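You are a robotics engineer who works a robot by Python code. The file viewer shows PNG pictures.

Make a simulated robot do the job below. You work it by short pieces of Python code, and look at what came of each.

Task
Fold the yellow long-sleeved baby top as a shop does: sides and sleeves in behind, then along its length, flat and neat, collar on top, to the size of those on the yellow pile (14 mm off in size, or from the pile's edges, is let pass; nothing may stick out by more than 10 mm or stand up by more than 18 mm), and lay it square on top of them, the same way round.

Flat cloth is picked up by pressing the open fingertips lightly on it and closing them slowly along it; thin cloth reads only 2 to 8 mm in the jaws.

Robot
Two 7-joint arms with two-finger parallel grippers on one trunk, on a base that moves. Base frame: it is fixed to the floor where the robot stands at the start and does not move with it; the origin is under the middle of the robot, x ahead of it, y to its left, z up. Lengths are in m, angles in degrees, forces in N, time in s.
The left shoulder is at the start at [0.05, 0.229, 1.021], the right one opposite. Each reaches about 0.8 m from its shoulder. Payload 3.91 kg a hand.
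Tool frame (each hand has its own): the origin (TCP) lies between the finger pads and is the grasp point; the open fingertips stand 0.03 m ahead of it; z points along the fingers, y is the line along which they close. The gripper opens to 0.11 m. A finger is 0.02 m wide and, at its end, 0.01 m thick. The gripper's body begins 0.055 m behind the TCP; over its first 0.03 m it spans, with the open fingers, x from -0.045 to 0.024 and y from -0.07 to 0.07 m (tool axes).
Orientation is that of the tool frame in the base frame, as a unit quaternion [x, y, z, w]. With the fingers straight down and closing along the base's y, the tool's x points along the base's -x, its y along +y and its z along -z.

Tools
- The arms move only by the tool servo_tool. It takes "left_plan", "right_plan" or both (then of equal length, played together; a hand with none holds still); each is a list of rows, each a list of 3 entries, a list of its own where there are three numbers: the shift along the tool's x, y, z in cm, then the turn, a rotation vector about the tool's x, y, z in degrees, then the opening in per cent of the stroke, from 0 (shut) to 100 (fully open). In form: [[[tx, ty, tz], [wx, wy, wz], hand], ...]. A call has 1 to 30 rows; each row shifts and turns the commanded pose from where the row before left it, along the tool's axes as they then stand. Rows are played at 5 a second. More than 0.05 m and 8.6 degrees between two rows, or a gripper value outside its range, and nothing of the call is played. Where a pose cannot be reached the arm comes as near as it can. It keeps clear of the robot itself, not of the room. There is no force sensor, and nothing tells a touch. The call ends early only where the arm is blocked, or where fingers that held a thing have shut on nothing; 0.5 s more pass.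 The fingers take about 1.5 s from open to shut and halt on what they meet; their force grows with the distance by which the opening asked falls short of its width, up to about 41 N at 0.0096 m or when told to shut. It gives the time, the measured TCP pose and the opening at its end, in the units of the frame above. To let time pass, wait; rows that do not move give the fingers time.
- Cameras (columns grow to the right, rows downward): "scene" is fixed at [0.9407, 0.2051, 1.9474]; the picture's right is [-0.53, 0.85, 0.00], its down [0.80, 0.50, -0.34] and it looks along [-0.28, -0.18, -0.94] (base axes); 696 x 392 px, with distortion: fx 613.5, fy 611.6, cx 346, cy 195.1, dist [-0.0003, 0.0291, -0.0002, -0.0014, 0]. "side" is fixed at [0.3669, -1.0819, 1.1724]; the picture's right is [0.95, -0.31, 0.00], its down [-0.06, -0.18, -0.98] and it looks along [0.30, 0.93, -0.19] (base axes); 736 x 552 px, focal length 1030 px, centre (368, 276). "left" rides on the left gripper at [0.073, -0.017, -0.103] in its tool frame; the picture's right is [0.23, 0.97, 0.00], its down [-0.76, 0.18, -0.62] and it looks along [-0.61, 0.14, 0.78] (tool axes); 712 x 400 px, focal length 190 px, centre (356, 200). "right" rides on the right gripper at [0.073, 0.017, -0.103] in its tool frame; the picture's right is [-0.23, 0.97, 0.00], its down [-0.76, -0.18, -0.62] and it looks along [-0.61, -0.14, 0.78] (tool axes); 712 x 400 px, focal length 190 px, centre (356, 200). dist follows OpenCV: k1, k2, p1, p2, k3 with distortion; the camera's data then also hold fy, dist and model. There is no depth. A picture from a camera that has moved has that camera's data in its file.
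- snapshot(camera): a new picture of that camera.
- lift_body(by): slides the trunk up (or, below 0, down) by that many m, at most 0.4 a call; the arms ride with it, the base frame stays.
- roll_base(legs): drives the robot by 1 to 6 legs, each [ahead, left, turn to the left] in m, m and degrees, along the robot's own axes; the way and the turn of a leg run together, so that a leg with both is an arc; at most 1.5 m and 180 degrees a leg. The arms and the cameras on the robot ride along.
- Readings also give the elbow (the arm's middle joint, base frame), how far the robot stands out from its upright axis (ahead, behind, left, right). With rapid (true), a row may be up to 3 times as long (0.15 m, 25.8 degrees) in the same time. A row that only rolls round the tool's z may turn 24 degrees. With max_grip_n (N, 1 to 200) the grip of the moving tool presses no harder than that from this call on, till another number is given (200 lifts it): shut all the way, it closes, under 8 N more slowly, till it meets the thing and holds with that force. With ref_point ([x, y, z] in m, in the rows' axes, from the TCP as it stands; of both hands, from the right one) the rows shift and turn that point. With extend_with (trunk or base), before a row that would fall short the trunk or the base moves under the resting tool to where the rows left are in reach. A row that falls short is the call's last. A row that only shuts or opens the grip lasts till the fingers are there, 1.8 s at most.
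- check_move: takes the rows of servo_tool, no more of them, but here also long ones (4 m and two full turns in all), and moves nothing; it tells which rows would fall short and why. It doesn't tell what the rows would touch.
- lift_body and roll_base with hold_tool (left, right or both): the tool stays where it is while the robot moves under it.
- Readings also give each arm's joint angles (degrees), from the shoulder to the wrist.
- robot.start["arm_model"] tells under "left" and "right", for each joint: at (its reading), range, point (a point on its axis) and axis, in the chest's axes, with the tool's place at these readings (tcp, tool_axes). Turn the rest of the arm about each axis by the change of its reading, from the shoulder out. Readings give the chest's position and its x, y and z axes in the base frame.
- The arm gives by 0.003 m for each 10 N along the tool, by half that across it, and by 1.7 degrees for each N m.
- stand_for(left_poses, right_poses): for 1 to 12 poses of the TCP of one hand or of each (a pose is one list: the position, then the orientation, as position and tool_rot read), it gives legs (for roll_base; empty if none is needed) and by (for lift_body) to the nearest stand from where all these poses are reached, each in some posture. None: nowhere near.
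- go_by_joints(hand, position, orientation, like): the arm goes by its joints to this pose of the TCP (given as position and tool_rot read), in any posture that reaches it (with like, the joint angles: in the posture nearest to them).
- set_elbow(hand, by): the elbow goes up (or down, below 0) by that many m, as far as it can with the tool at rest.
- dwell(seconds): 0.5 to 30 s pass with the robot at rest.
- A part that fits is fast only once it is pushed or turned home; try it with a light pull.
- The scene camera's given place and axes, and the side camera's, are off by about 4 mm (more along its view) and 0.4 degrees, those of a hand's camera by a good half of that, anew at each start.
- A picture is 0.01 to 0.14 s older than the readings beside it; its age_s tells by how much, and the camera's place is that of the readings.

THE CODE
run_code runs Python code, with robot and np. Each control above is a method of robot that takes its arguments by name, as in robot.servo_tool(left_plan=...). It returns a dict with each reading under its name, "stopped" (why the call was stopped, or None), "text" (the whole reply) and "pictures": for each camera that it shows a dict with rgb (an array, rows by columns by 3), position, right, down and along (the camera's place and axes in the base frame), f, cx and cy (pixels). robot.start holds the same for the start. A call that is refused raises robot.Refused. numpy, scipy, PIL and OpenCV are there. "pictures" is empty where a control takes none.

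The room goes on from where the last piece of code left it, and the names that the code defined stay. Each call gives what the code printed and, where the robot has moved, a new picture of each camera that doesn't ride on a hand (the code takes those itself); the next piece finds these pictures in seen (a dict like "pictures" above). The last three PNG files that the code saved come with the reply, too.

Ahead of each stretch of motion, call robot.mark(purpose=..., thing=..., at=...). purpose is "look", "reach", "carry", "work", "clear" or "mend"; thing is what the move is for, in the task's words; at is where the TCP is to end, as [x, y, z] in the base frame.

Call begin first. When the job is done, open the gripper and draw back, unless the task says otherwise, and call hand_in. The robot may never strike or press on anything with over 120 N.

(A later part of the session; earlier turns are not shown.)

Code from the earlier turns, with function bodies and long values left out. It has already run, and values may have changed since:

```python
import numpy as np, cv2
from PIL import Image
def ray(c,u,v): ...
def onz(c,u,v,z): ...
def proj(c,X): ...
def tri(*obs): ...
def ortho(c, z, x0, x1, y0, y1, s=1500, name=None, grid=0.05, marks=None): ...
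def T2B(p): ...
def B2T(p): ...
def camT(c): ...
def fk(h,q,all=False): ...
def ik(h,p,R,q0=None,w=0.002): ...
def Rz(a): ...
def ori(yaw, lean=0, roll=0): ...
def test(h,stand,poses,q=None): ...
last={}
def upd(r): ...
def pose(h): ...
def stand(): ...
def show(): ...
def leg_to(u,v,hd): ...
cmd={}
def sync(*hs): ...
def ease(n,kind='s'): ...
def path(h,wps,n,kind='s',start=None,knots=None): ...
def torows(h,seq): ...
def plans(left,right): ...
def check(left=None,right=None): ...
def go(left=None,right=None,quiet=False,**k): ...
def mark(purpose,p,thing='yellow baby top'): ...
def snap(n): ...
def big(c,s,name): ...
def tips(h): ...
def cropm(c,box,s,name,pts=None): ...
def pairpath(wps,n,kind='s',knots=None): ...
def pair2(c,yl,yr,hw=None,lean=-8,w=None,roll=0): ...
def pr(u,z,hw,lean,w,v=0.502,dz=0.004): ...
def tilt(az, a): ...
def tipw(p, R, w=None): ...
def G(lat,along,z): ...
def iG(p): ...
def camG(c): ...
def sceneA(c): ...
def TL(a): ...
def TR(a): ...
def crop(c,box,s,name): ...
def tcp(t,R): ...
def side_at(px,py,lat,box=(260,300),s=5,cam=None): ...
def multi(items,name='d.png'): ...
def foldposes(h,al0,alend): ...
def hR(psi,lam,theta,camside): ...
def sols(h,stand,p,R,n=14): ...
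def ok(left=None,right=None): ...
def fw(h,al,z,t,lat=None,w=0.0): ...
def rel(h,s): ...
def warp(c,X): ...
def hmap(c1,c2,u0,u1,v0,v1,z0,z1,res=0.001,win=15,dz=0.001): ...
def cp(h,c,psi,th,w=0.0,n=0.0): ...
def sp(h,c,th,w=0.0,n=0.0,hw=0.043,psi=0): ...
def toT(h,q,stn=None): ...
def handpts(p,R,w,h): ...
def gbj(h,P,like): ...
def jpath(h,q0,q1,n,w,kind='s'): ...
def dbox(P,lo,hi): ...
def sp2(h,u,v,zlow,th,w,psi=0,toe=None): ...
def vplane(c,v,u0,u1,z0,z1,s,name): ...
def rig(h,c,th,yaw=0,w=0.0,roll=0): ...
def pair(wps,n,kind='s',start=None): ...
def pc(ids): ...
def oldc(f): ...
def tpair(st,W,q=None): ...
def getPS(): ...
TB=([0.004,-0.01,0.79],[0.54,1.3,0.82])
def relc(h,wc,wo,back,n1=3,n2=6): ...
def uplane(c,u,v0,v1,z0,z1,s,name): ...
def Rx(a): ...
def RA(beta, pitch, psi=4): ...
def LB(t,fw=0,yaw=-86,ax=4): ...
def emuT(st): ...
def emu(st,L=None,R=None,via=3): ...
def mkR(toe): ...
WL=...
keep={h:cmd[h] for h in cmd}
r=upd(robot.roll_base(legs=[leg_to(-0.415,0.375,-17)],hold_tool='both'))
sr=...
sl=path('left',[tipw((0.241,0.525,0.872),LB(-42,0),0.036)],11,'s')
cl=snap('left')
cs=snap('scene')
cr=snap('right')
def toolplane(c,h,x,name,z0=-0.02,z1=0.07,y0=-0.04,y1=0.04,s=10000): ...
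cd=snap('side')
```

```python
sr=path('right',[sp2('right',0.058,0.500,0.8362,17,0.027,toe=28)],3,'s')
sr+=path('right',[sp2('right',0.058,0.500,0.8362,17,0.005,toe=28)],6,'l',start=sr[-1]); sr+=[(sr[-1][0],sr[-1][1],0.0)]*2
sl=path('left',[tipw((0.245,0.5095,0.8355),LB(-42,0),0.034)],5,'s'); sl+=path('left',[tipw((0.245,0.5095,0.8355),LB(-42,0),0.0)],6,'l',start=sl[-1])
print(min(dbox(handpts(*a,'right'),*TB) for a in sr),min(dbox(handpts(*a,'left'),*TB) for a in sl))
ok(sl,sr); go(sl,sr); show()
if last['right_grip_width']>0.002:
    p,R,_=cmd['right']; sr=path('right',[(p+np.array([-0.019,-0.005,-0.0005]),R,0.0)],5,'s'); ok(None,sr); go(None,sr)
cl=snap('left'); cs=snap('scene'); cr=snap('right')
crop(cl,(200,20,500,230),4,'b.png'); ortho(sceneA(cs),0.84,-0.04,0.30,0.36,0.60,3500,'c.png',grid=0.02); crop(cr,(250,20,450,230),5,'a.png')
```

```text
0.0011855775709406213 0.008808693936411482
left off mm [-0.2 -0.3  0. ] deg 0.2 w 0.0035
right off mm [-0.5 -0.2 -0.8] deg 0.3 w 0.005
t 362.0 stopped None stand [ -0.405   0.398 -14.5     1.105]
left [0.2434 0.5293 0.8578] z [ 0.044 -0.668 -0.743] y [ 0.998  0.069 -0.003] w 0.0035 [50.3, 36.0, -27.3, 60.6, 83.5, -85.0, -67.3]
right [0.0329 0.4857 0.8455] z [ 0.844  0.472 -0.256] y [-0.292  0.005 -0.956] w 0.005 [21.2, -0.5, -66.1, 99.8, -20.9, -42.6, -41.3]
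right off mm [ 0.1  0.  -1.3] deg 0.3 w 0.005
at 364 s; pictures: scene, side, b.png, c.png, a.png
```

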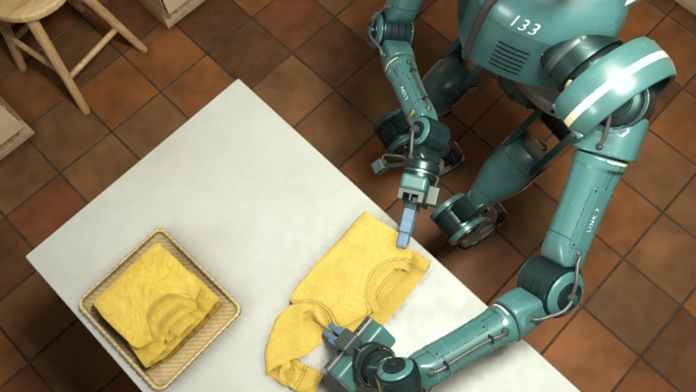

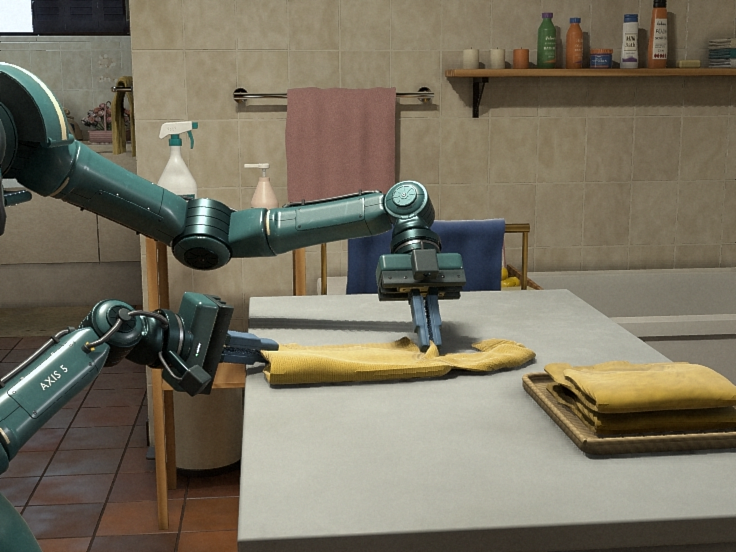

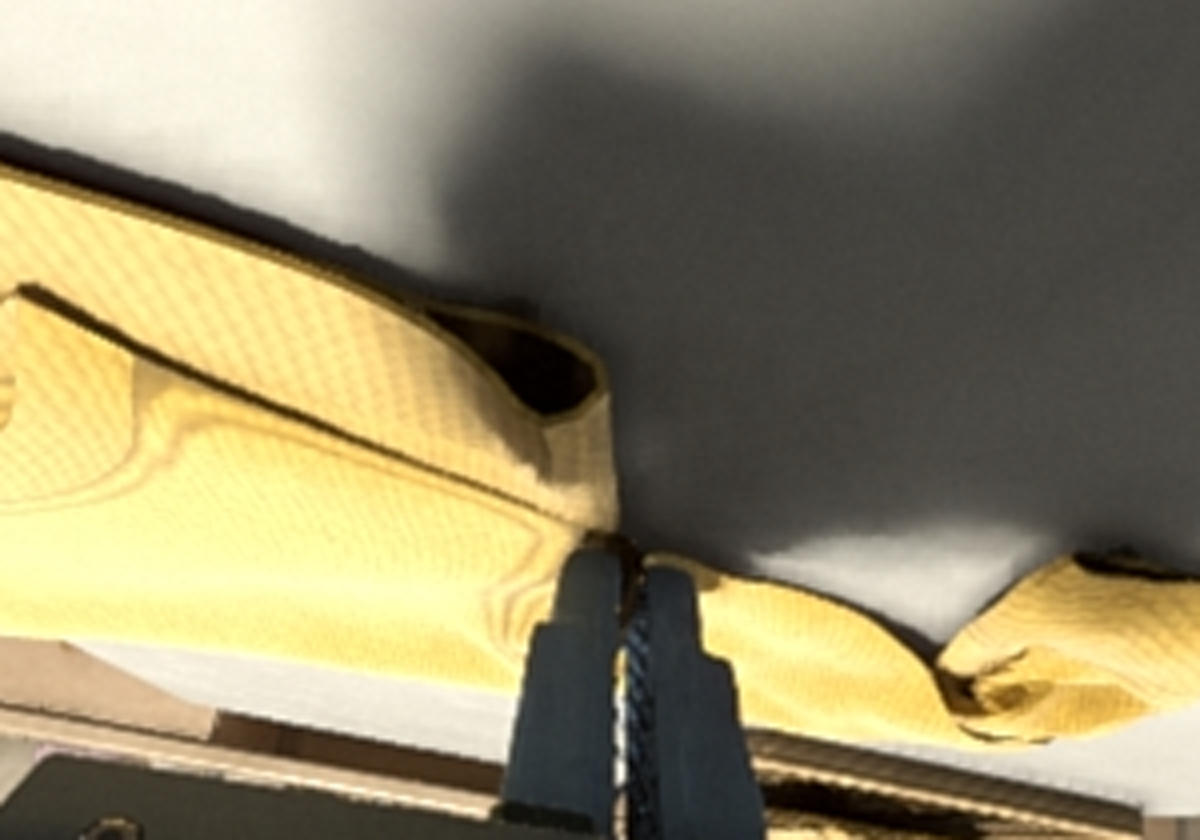

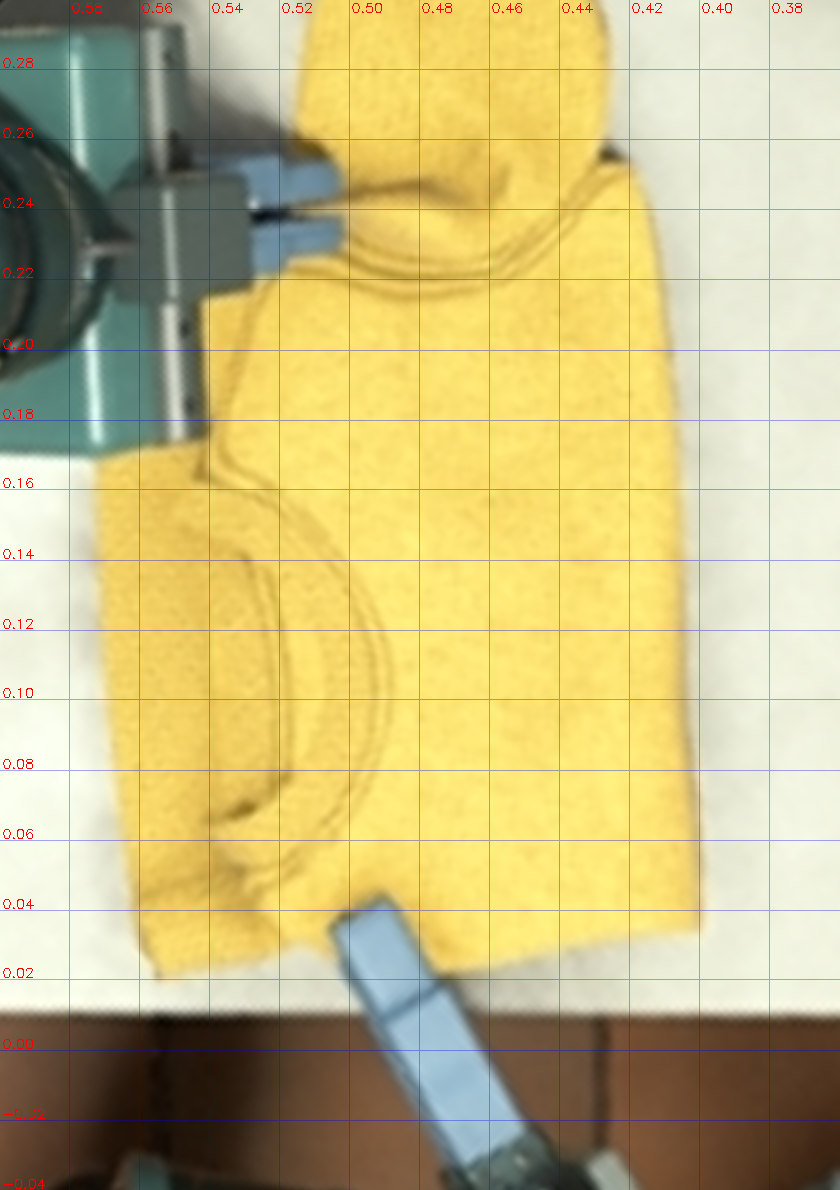

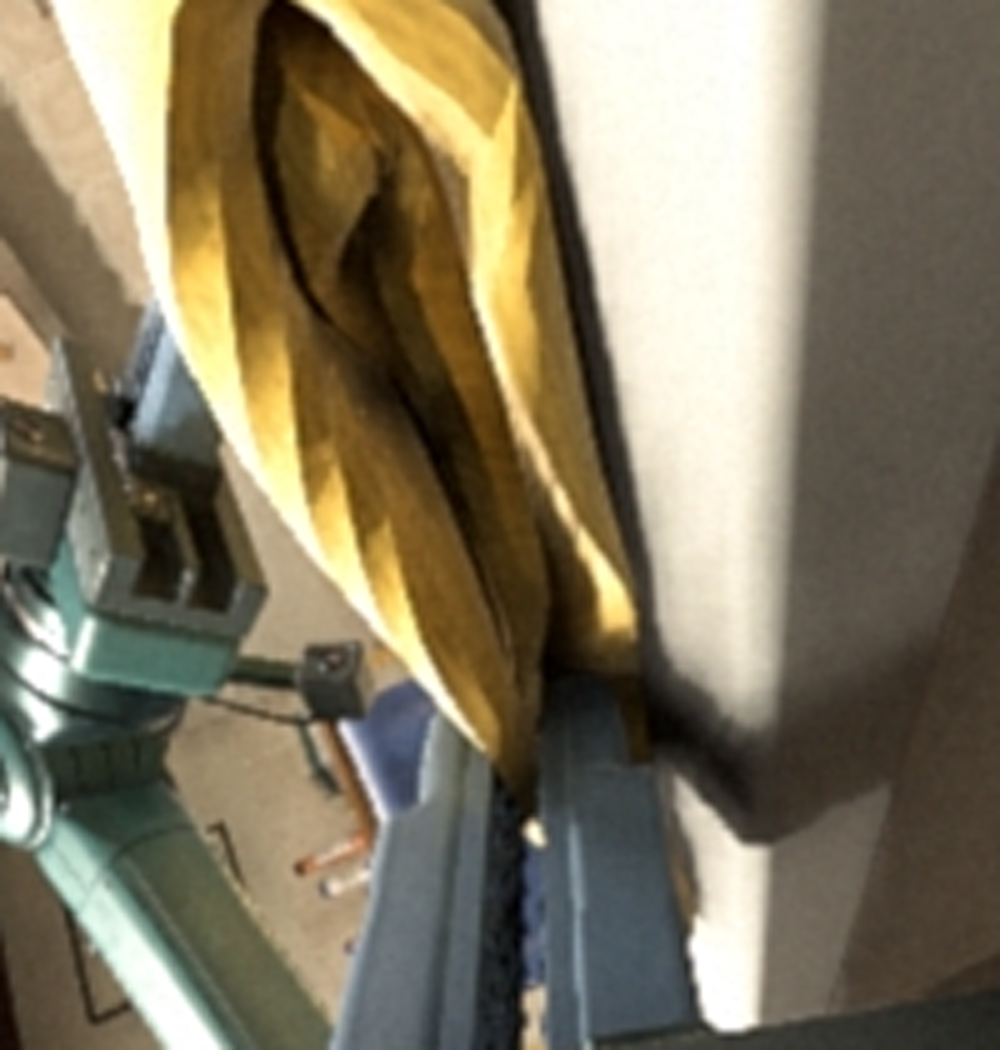

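```python
sr=path('right',[tipw((0.041,0.487,0.868),RA(12,14,27),0.0),tipw((0.043,0.462,0.902),RA(42,8,21),0.0),tipw((0.047,0.405,0.926),RA(80,5,8),0.0)],14,'s',knots=[0.25,0.58,1])
sl=path('left',[tipw((0.245,0.503,0.862),LB(-37,2),0.0),tipw((0.247,0.478,0.892),LB(-24,6),0.0),tipw((0.25,0.428,0.912),LB(-6,13),0.0)],14,'s',knots=[0.25,0.58,1])
ok(sl,sr); mark('mend',(0.03,0.285,0.845),'collar half of the yellow baby top'); go(sl,sr); show()
cl=snap('left'); cs=snap('scene'); cr=snap('right')
big(cl,2,'b.png'); crop(cs,(250,190,450,392),5,'c.png'); big(cr,2,'a.png')
```

```text
Traceback (most recent call last):
  File "code153", line 3, in <module>
    ok(sl,sr); mark('mend',(0.03,0.285,0.845),'collar half of the yellow baby top'); go(sl,sr); show()
                                                                                     ~~^^^^^^^
  File "code9", line 43, in go
    r=upd(robot.servo_tool(**plans(left,right),**k))
          ~~~~~~~~~~~~~~~~^^^^^^^^^^^^^^^^^^^^^^^^^
Refused: row 6 steps farther than a row can; nothing moved
at 364 s; pictures: scene, side
```

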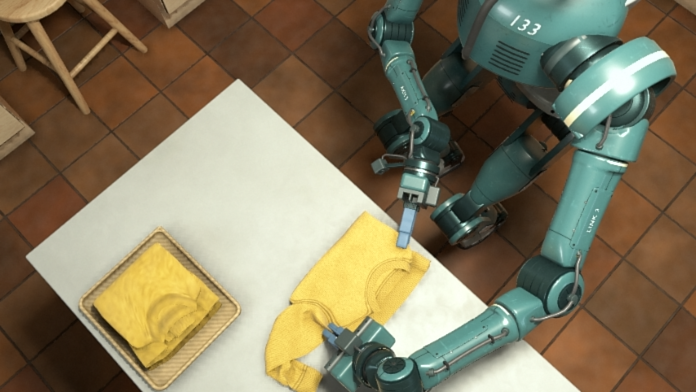

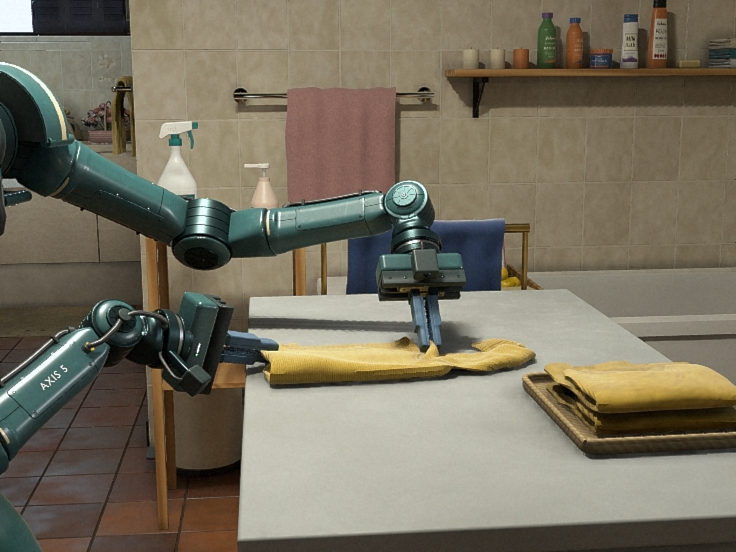

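```python
sr=path('right',[tipw((0.041,0.487,0.868),RA(10,14,25),0.0),tipw((0.043,0.462,0.902),RA(38,9,18),0.0),tipw((0.047,0.405,0.926),RA(74,6,8),0.0)],16,'s',knots=[0.22,0.56,1])
sl=path('left',[tipw((0.245,0.503,0.862),LB(-37,2),0.0),tipw((0.247,0.478,0.892),LB(-24,6),0.0),tipw((0.25,0.428,0.912),LB(-6,13),0.0)],16,'s',knots=[0.22,0.56,1])
cl_=[round(dbox(handpts(a[0],a[1],0.005,'right'),*TB),3) for a in sr]; print(cl_); check(sl,sr)
if min(cl_[1:])>0.008:
    ok(sl,sr); go(sl,sr); show()
    cl=snap('left'); cs=snap('scene'); cr=snap('right')
    big(cl,2,'b.png'); crop(cs,(250,190,450,392),5,'c.png'); big(cr,2,'a.png')
```

```text
[np.float64(0.006), np.float64(0.012), np.float64(0.02), np.float64(0.027), np.float64(0.035), np.float64(0.043), np.float64(0.051), np.float64(0.058), np.float64(0.064), np.float64(0.067), np.float64(0.071), np.float64(0.075), np.float64(0.079), np.float64(0.082), np.float64(0.084), np.float64(0.085)]
left_plan 16 max step cm 1.1 deg 3.5
right_plan 16 max step cm 0.9 deg 7.4
every row is in reach
left off mm [-0.6 -0.6  0.7] deg 0.2 w 0.0042
right off mm [ 0.1 -0.1 -1.2] deg 0.4 w 0.005
t 367.6 stopped None stand [ -0.405   0.398 -14.5     1.105]
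left [0.2425 0.43   0.9418] z [ 0.232 -0.087 -0.969] y [0.97  0.088 0.225] w 0.0042 [71.2, 23.3, -50.1, 69.2, 53.7, -99.1, -38.9]
right [0.0176 0.4008 0.9279] z [ 0.986  0.135 -0.101] y [-0.157  0.95  -0.271] w 0.005 [14.0, 0.2, -61.9, 115.8, -43.9, -58.1, 31.2]
at 368 s; pictures: scene, side, b.png, c.png, a.png
```

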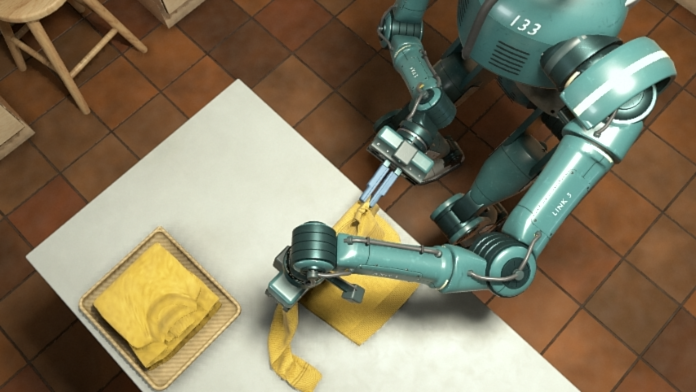

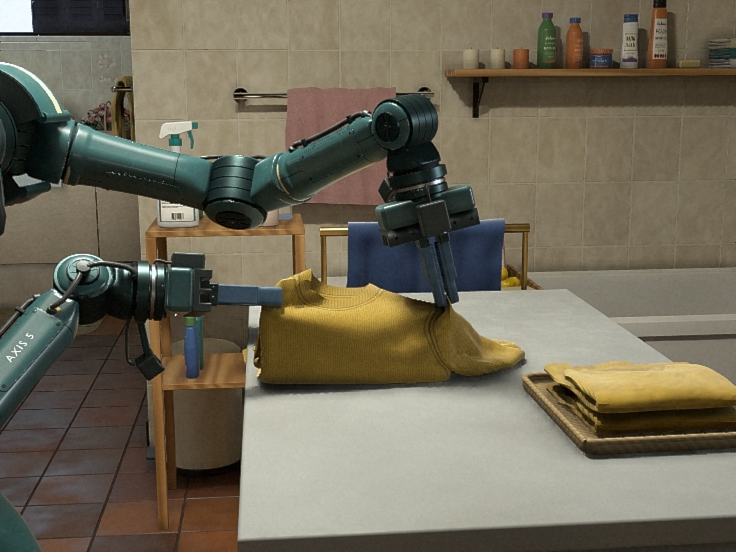

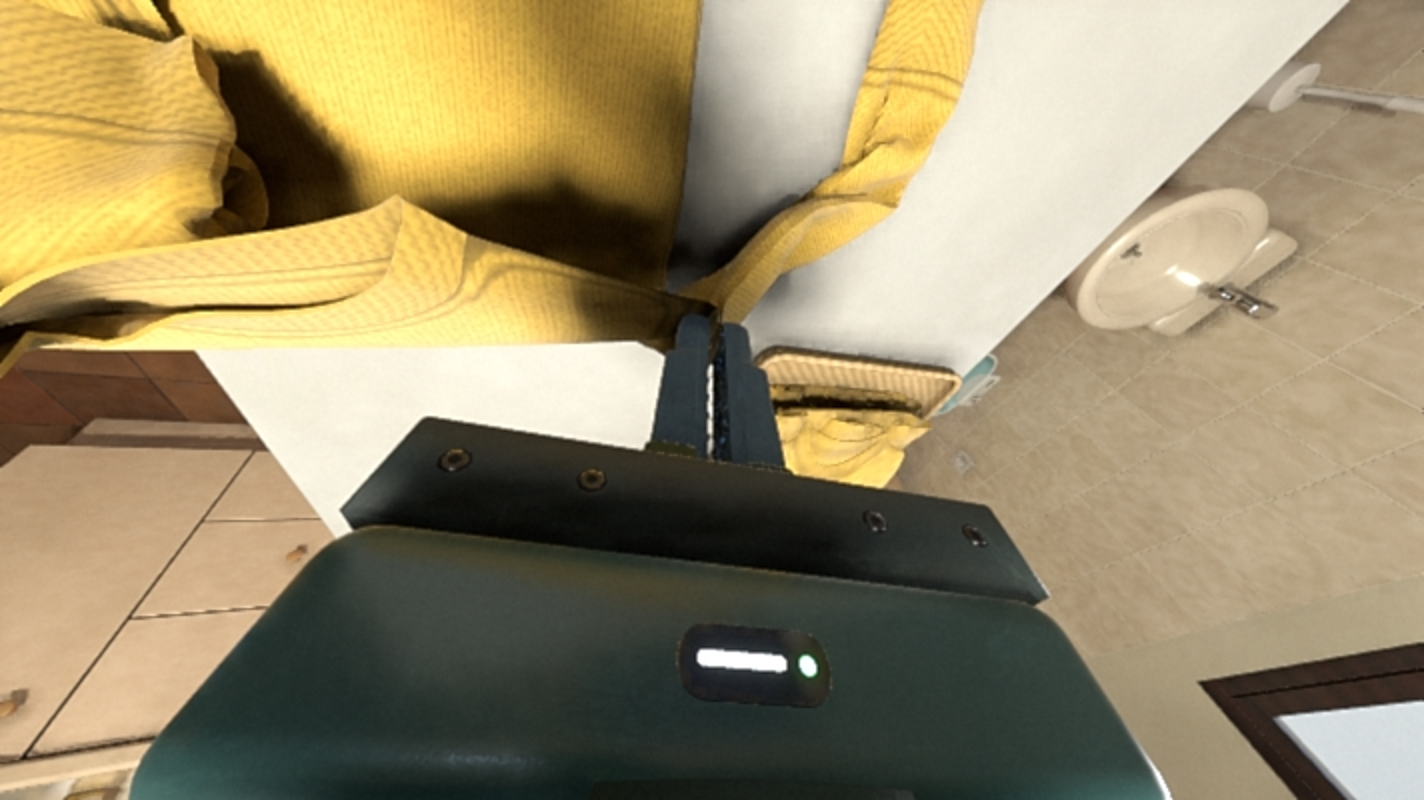

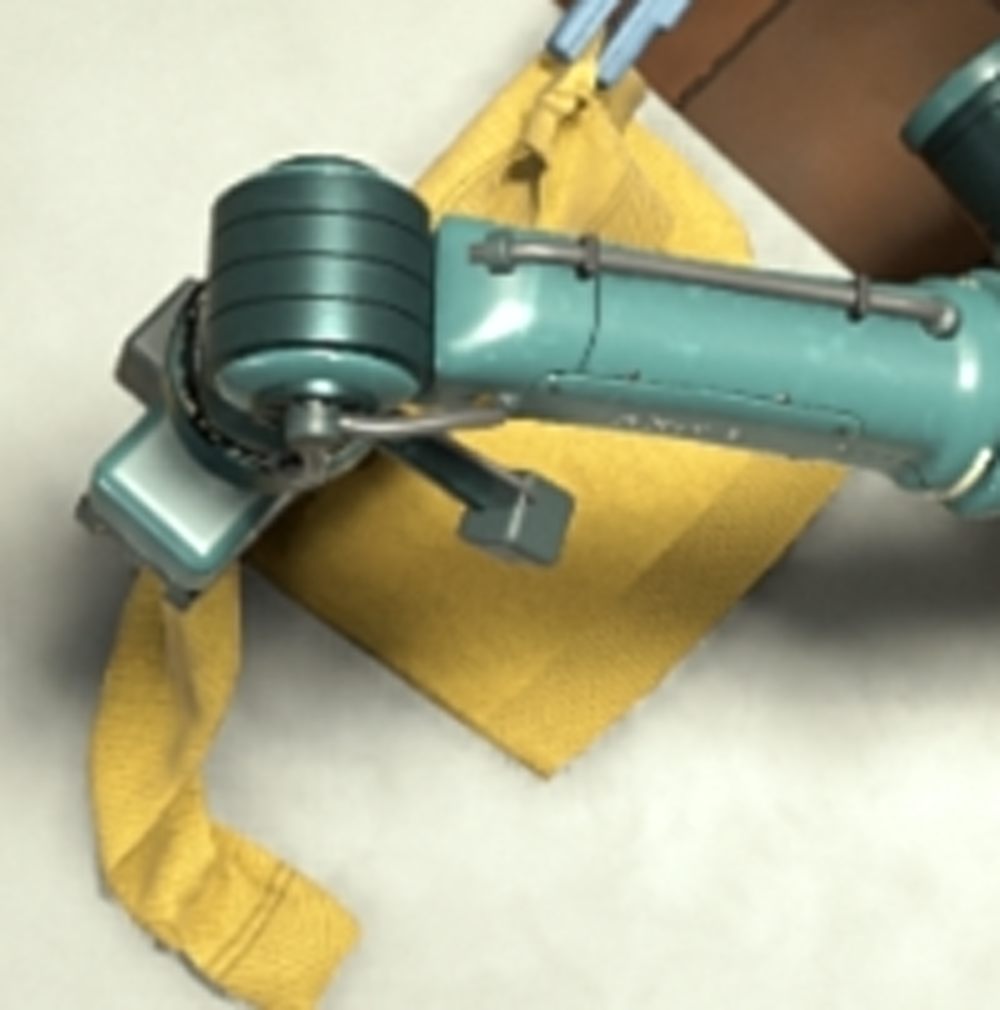

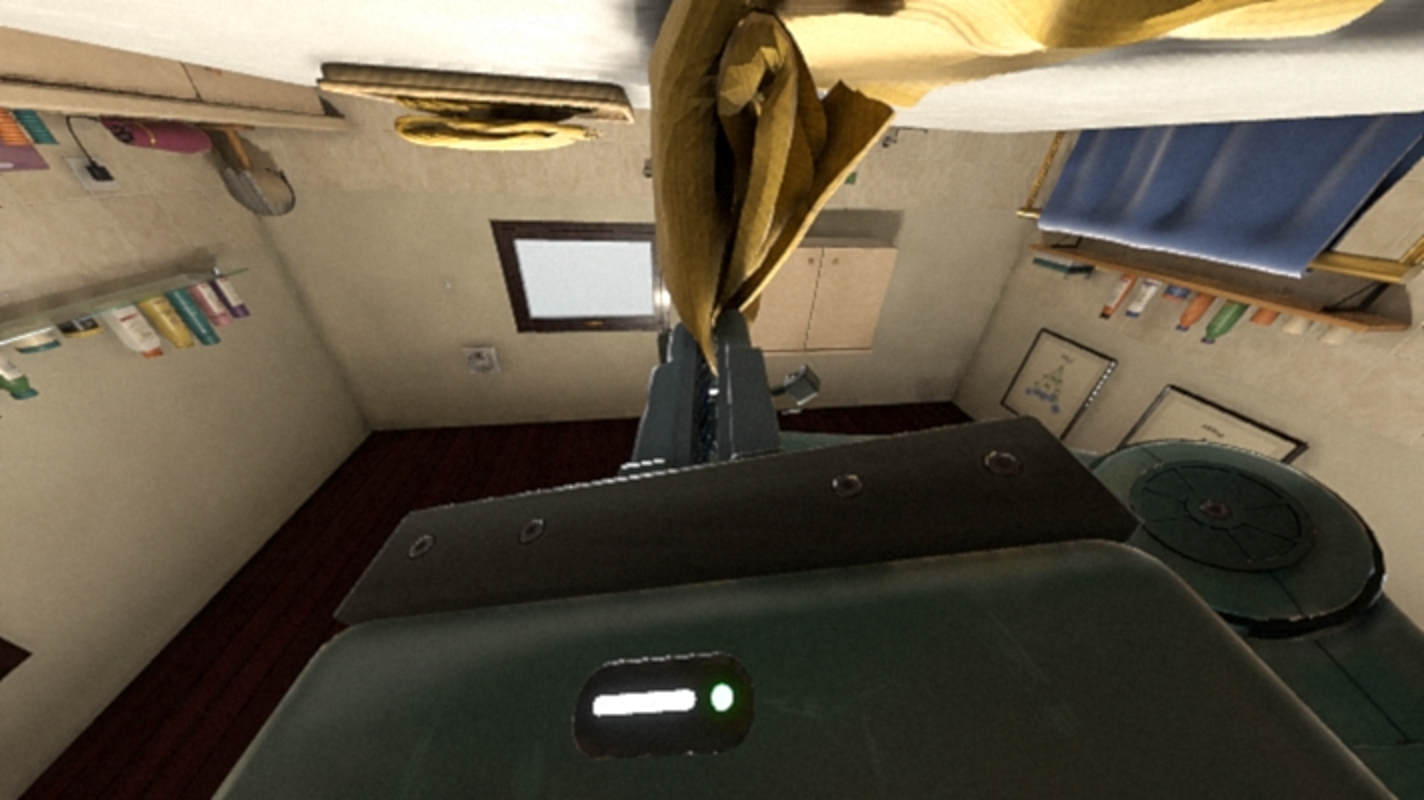

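```python
sr=path('right',[tipw((0.051,0.345,0.915),RA(110,6,-4),0.0),tipw((0.055,0.297,0.875),RA(148,12,-14),0.0),tipw((0.056,0.281,0.838),RA(174,18,-19),0.0)],19,'s',knots=[0.36,0.73,1])
sl=path('left',[tipw((0.254,0.372,0.90),LB(5,18),0.0),tipw((0.257,0.334,0.868),LB(12,23),0.0),tipw((0.259,0.322,0.842),LB(15,25),0.0)],19,'s',knots=[0.36,0.73,1])
TRAY=([0.324,0.14,0.82],[0.53,0.376,0.842]); PILE=([0.338,0.168,0.82],[0.508,0.352,0.878])
cl_=[round(dbox(handpts(a[0],a[1],0.005,'right'),*TB),3) for a in sr]; print(cl_,min(dbox(handpts(a[0],a[1],0.005,'left'),*PILE) for a in sl)); check(sl,sr)
if min(cl_)>0.001:
    ok(sl,sr); go(sl,sr); show()
    cl=snap('left'); cs=snap('scene'); cr=snap('right'); cd=snap('side')
    big(cl,2,'b.png'); ortho(sceneA(cs),0.826,-0.02,0.42,0.18,0.64,2600,'c.png',grid=0.02); crop(cd,(230,300,560,450),5,'a.png')
```

```text
[np.float64(0.085), np.float64(0.085), np.float64(0.085), np.float64(0.085), np.float64(0.084), np.float64(0.08), np.float64(0.074), np.float64(0.068), np.float64(0.062), np.float64(0.056), np.float64(0.052), np.float64(0.044), np.float64(0.036), np.float64(0.028), np.float64(0.022), np.float64(0.015), np.float64(0.01), np.float64(0.005), np.float64(0.001)] 0.06328265680616235
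left_plan 19 max step cm 1.1 deg 2.1
right_plan 19 max step cm 1.1 deg 7.7
every row is in reach
at 368 s; pictures: scene, side
```

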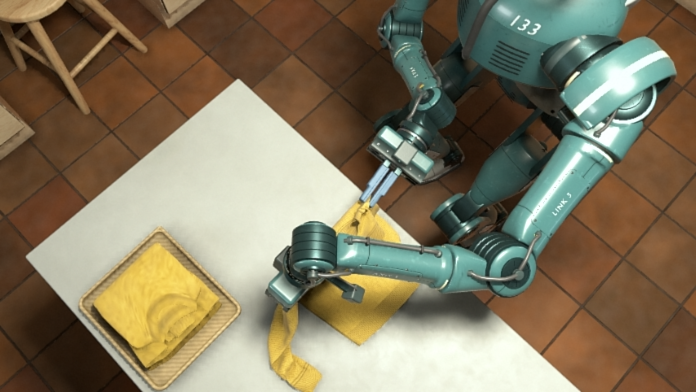

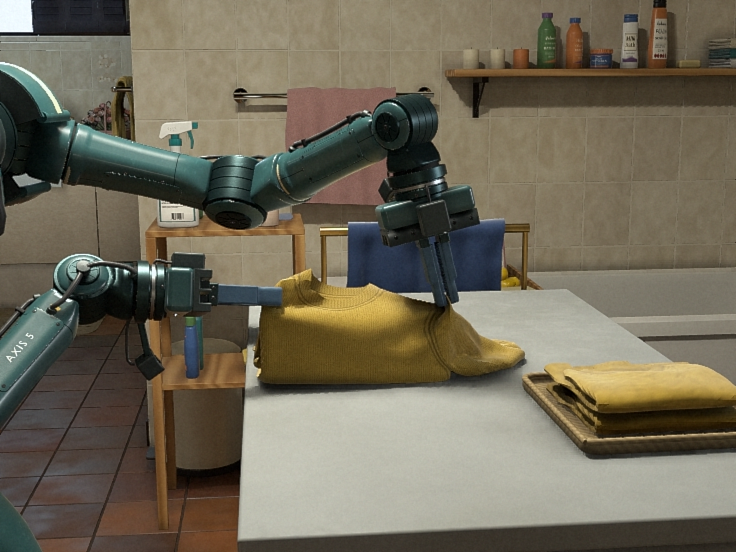

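```python
sr=path('right',[tipw((0.051,0.345,0.915),RA(110,6,-4),0.0),tipw((0.055,0.297,0.875),RA(148,12,-14),0.0),tipw((0.056,0.281,0.840),RA(174,19,-19),0.0)],19,'s',knots=[0.36,0.73,1])
ok(sl,sr); go(sl,sr); show()
cl=snap('left'); cs=snap('scene'); cr=snap('right'); cd=snap('side')
big(cl,2,'b.png'); ortho(sceneA(cs),0.826,-0.02,0.42,0.18,0.64,2600,'c.png',grid=0.02); crop(cd,(230,300,560,450),5,'a.png')
```

```text
left off mm [-0.7 -1.7 -0.8] deg 0.4 w 0.0041
right off mm [ 0.6 -0.1 -0.8] deg 0.2 w 0.005
t 372.6 stopped None stand [ -0.405   0.398 -14.5     1.105]
left [0.2462 0.3124 0.8675] z [ 0.4    0.263 -0.878] y [ 0.914 -0.041  0.404] w 0.0041 [75.2, -4.0, -68.9, 39.1, 35.1, -90.4, -35.4]
right [0.0297 0.2902 0.849 ] z [ 0.894 -0.31  -0.323] y [ 0.337 -0.008  0.941] w 0.005 [11.3, 1.9, -55.0, 110.1, -49.8, -75.7, 141.3]
at 373 s; pictures: scene, side, b.png, c.png, a.png
```

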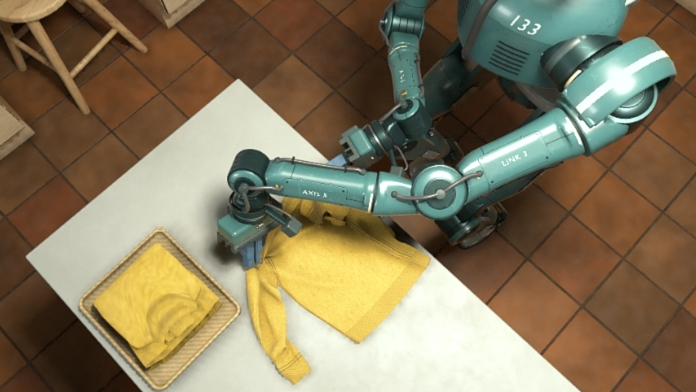

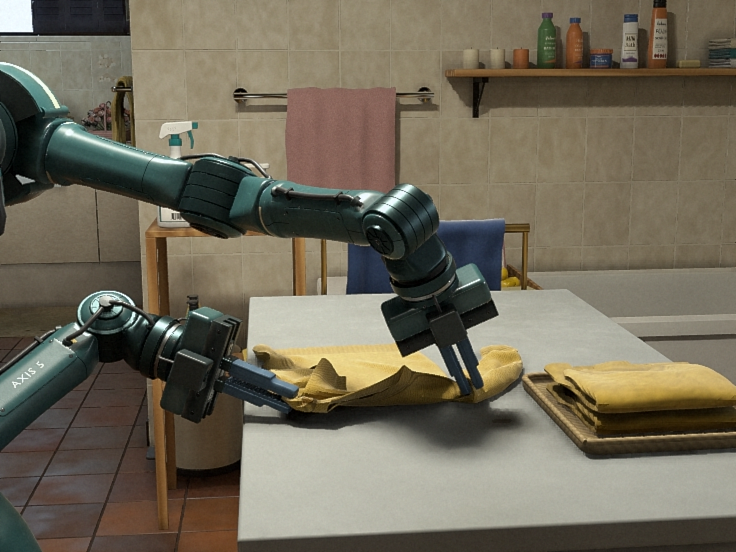

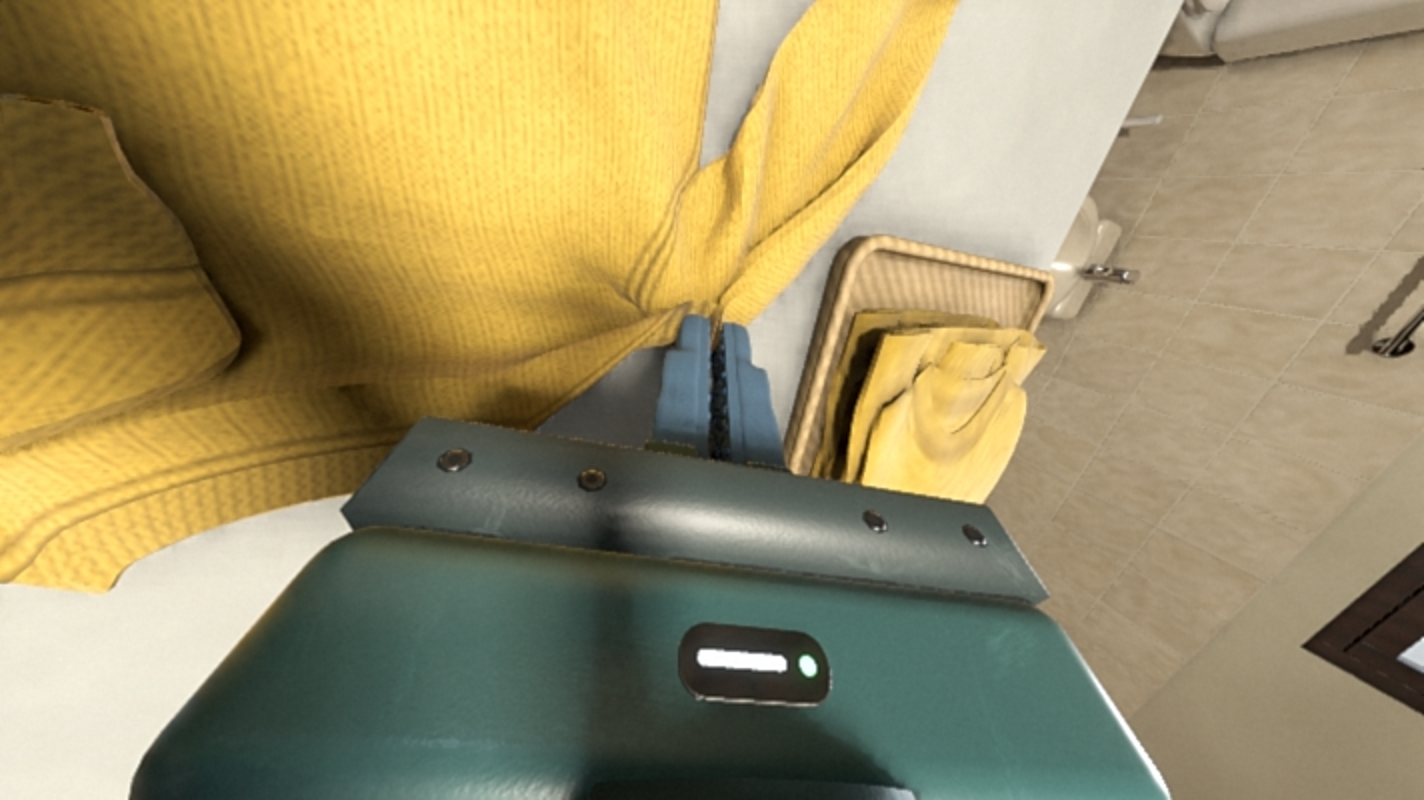

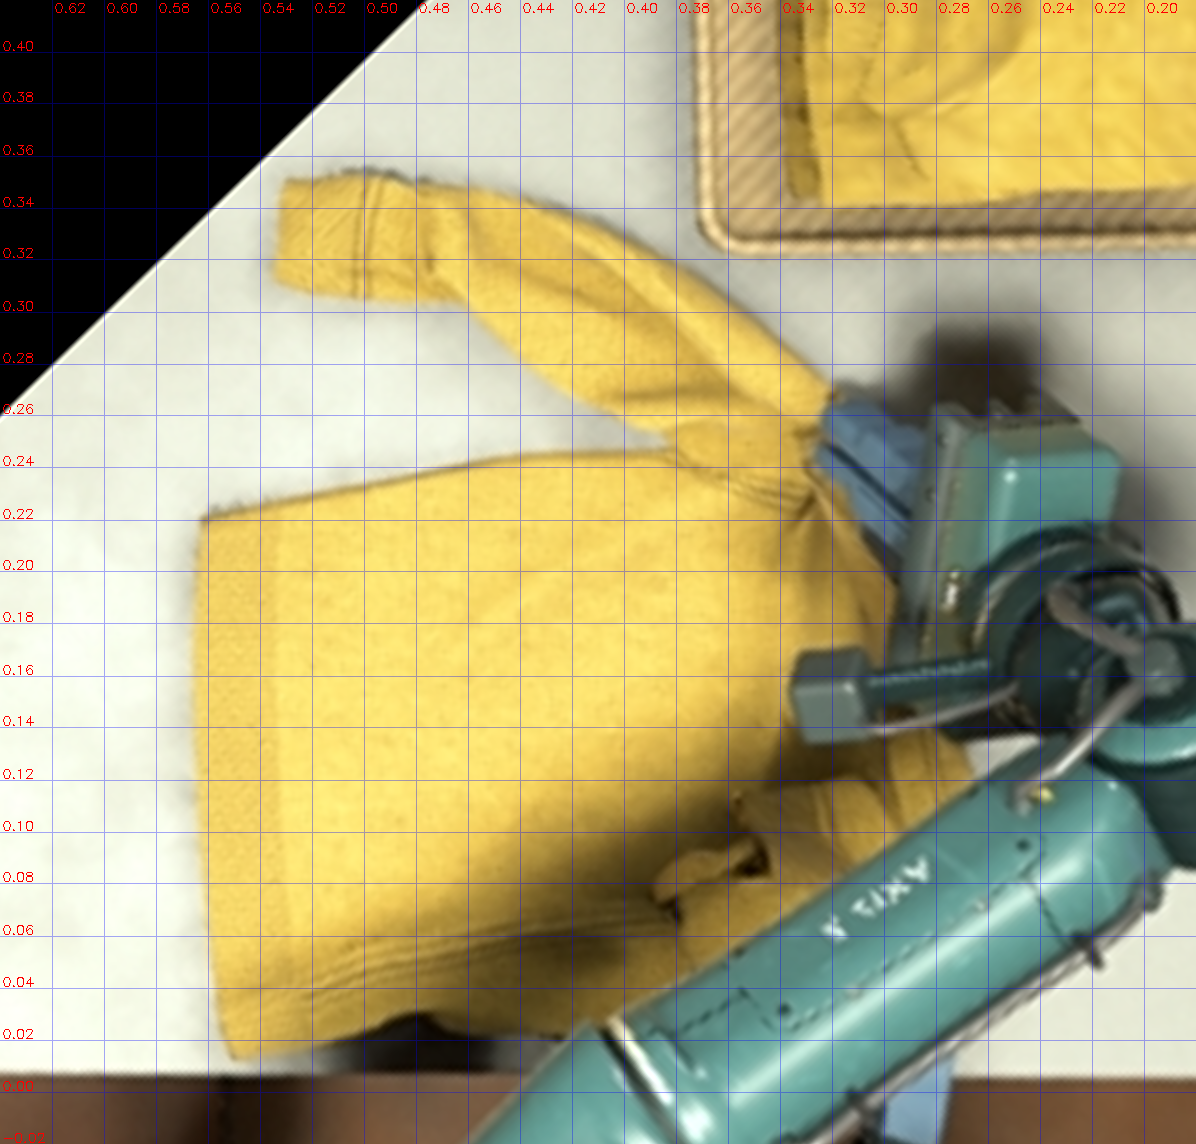

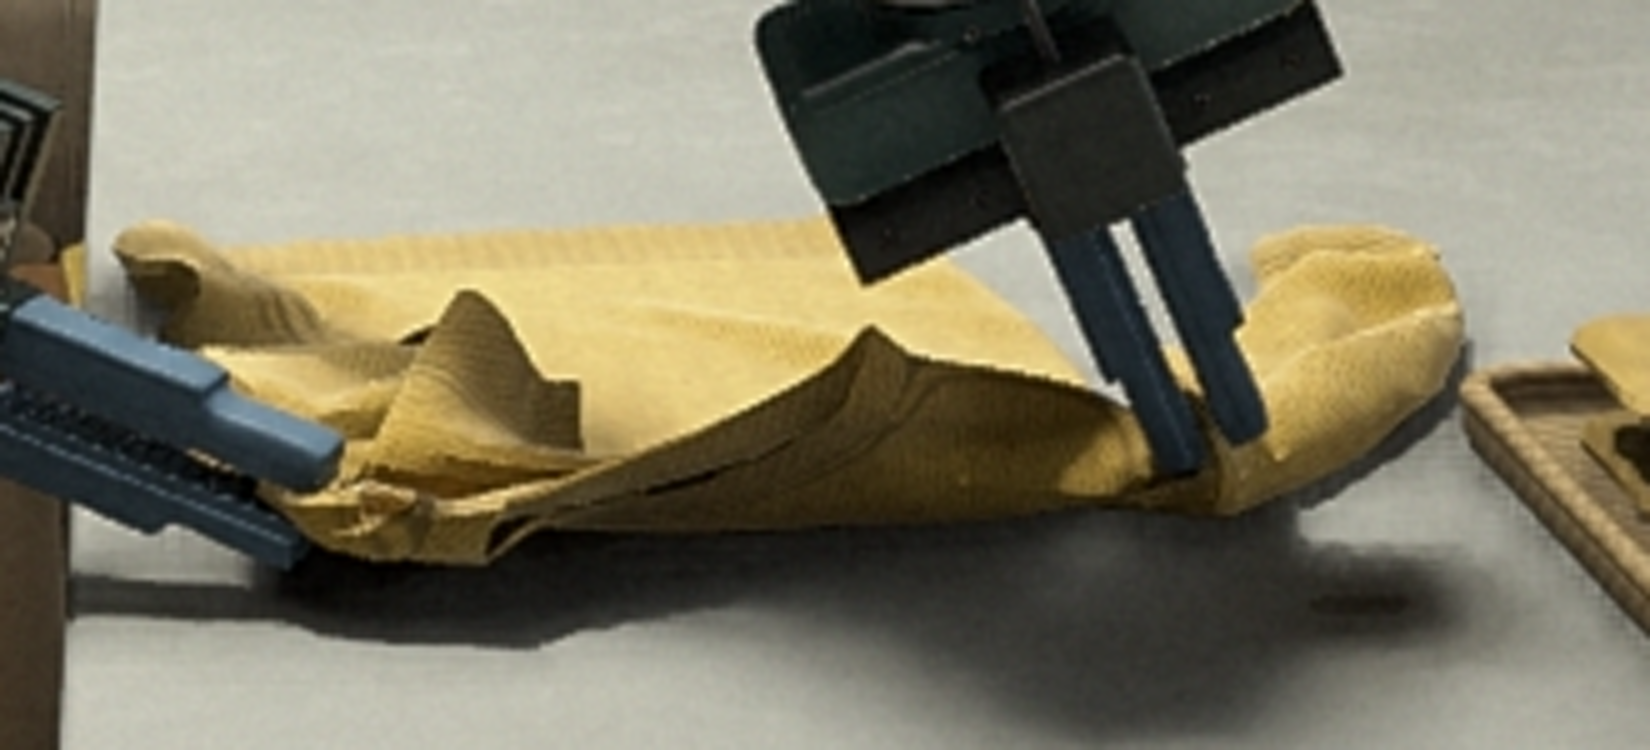

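```python
sl=path('left',[tipw((0.261,0.314,0.838),LB(16,25),0.0)],3,'s')
sl+=path('left',[tipw((0.261,0.310,0.839),LB(16,22),0.024)],4,'l',start=sl[-1])
sl+=path('left',[tipw((0.258,0.305,0.865),LB(10,20),0.028),tipw((0.245,0.37,0.905),LB(-12,12),0.034)],9,'s',start=sl[-1])
ok(sl,None); mark('clear',sl[-1][0],'far shoulder of the yellow baby top'); go(sl,None); show()
cl=snap('left'); cs=snap('scene'); cr=snap('right'); cd=snap('side')
ortho(cl,0.828,0.0,0.38,0.20,0.58,2800,'b.png',grid=0.02); ortho(sceneA(cs),0.826,-0.02,0.42,0.18,0.64,2600,'c.png',grid=0.02); crop(cd,(230,300,560,450),5,'a.png')
```

```text
left off mm [-0.1 -0.9 -0.6] deg 0.2 w 0.0328
t 376.2 stopped None stand [ -0.405   0.398 -14.5     1.105]
left [0.2382 0.3748 0.9331] z [ 0.22  -0.191 -0.956] y [0.973 0.111 0.202] w 0.0328 [70.5, 17.6, -49.1, 65.6, 54.2, -94.4, -36.2]
right [0.0292 0.2901 0.8489] z [ 0.893 -0.311 -0.325] y [ 0.341 -0.004  0.94 ] w 0.005 [11.2, 1.9, -54.9, 110.2, -49.7, -75.9, 140.9]
at 377 s; pictures: scene, side, b.png, c.png, a.png
```

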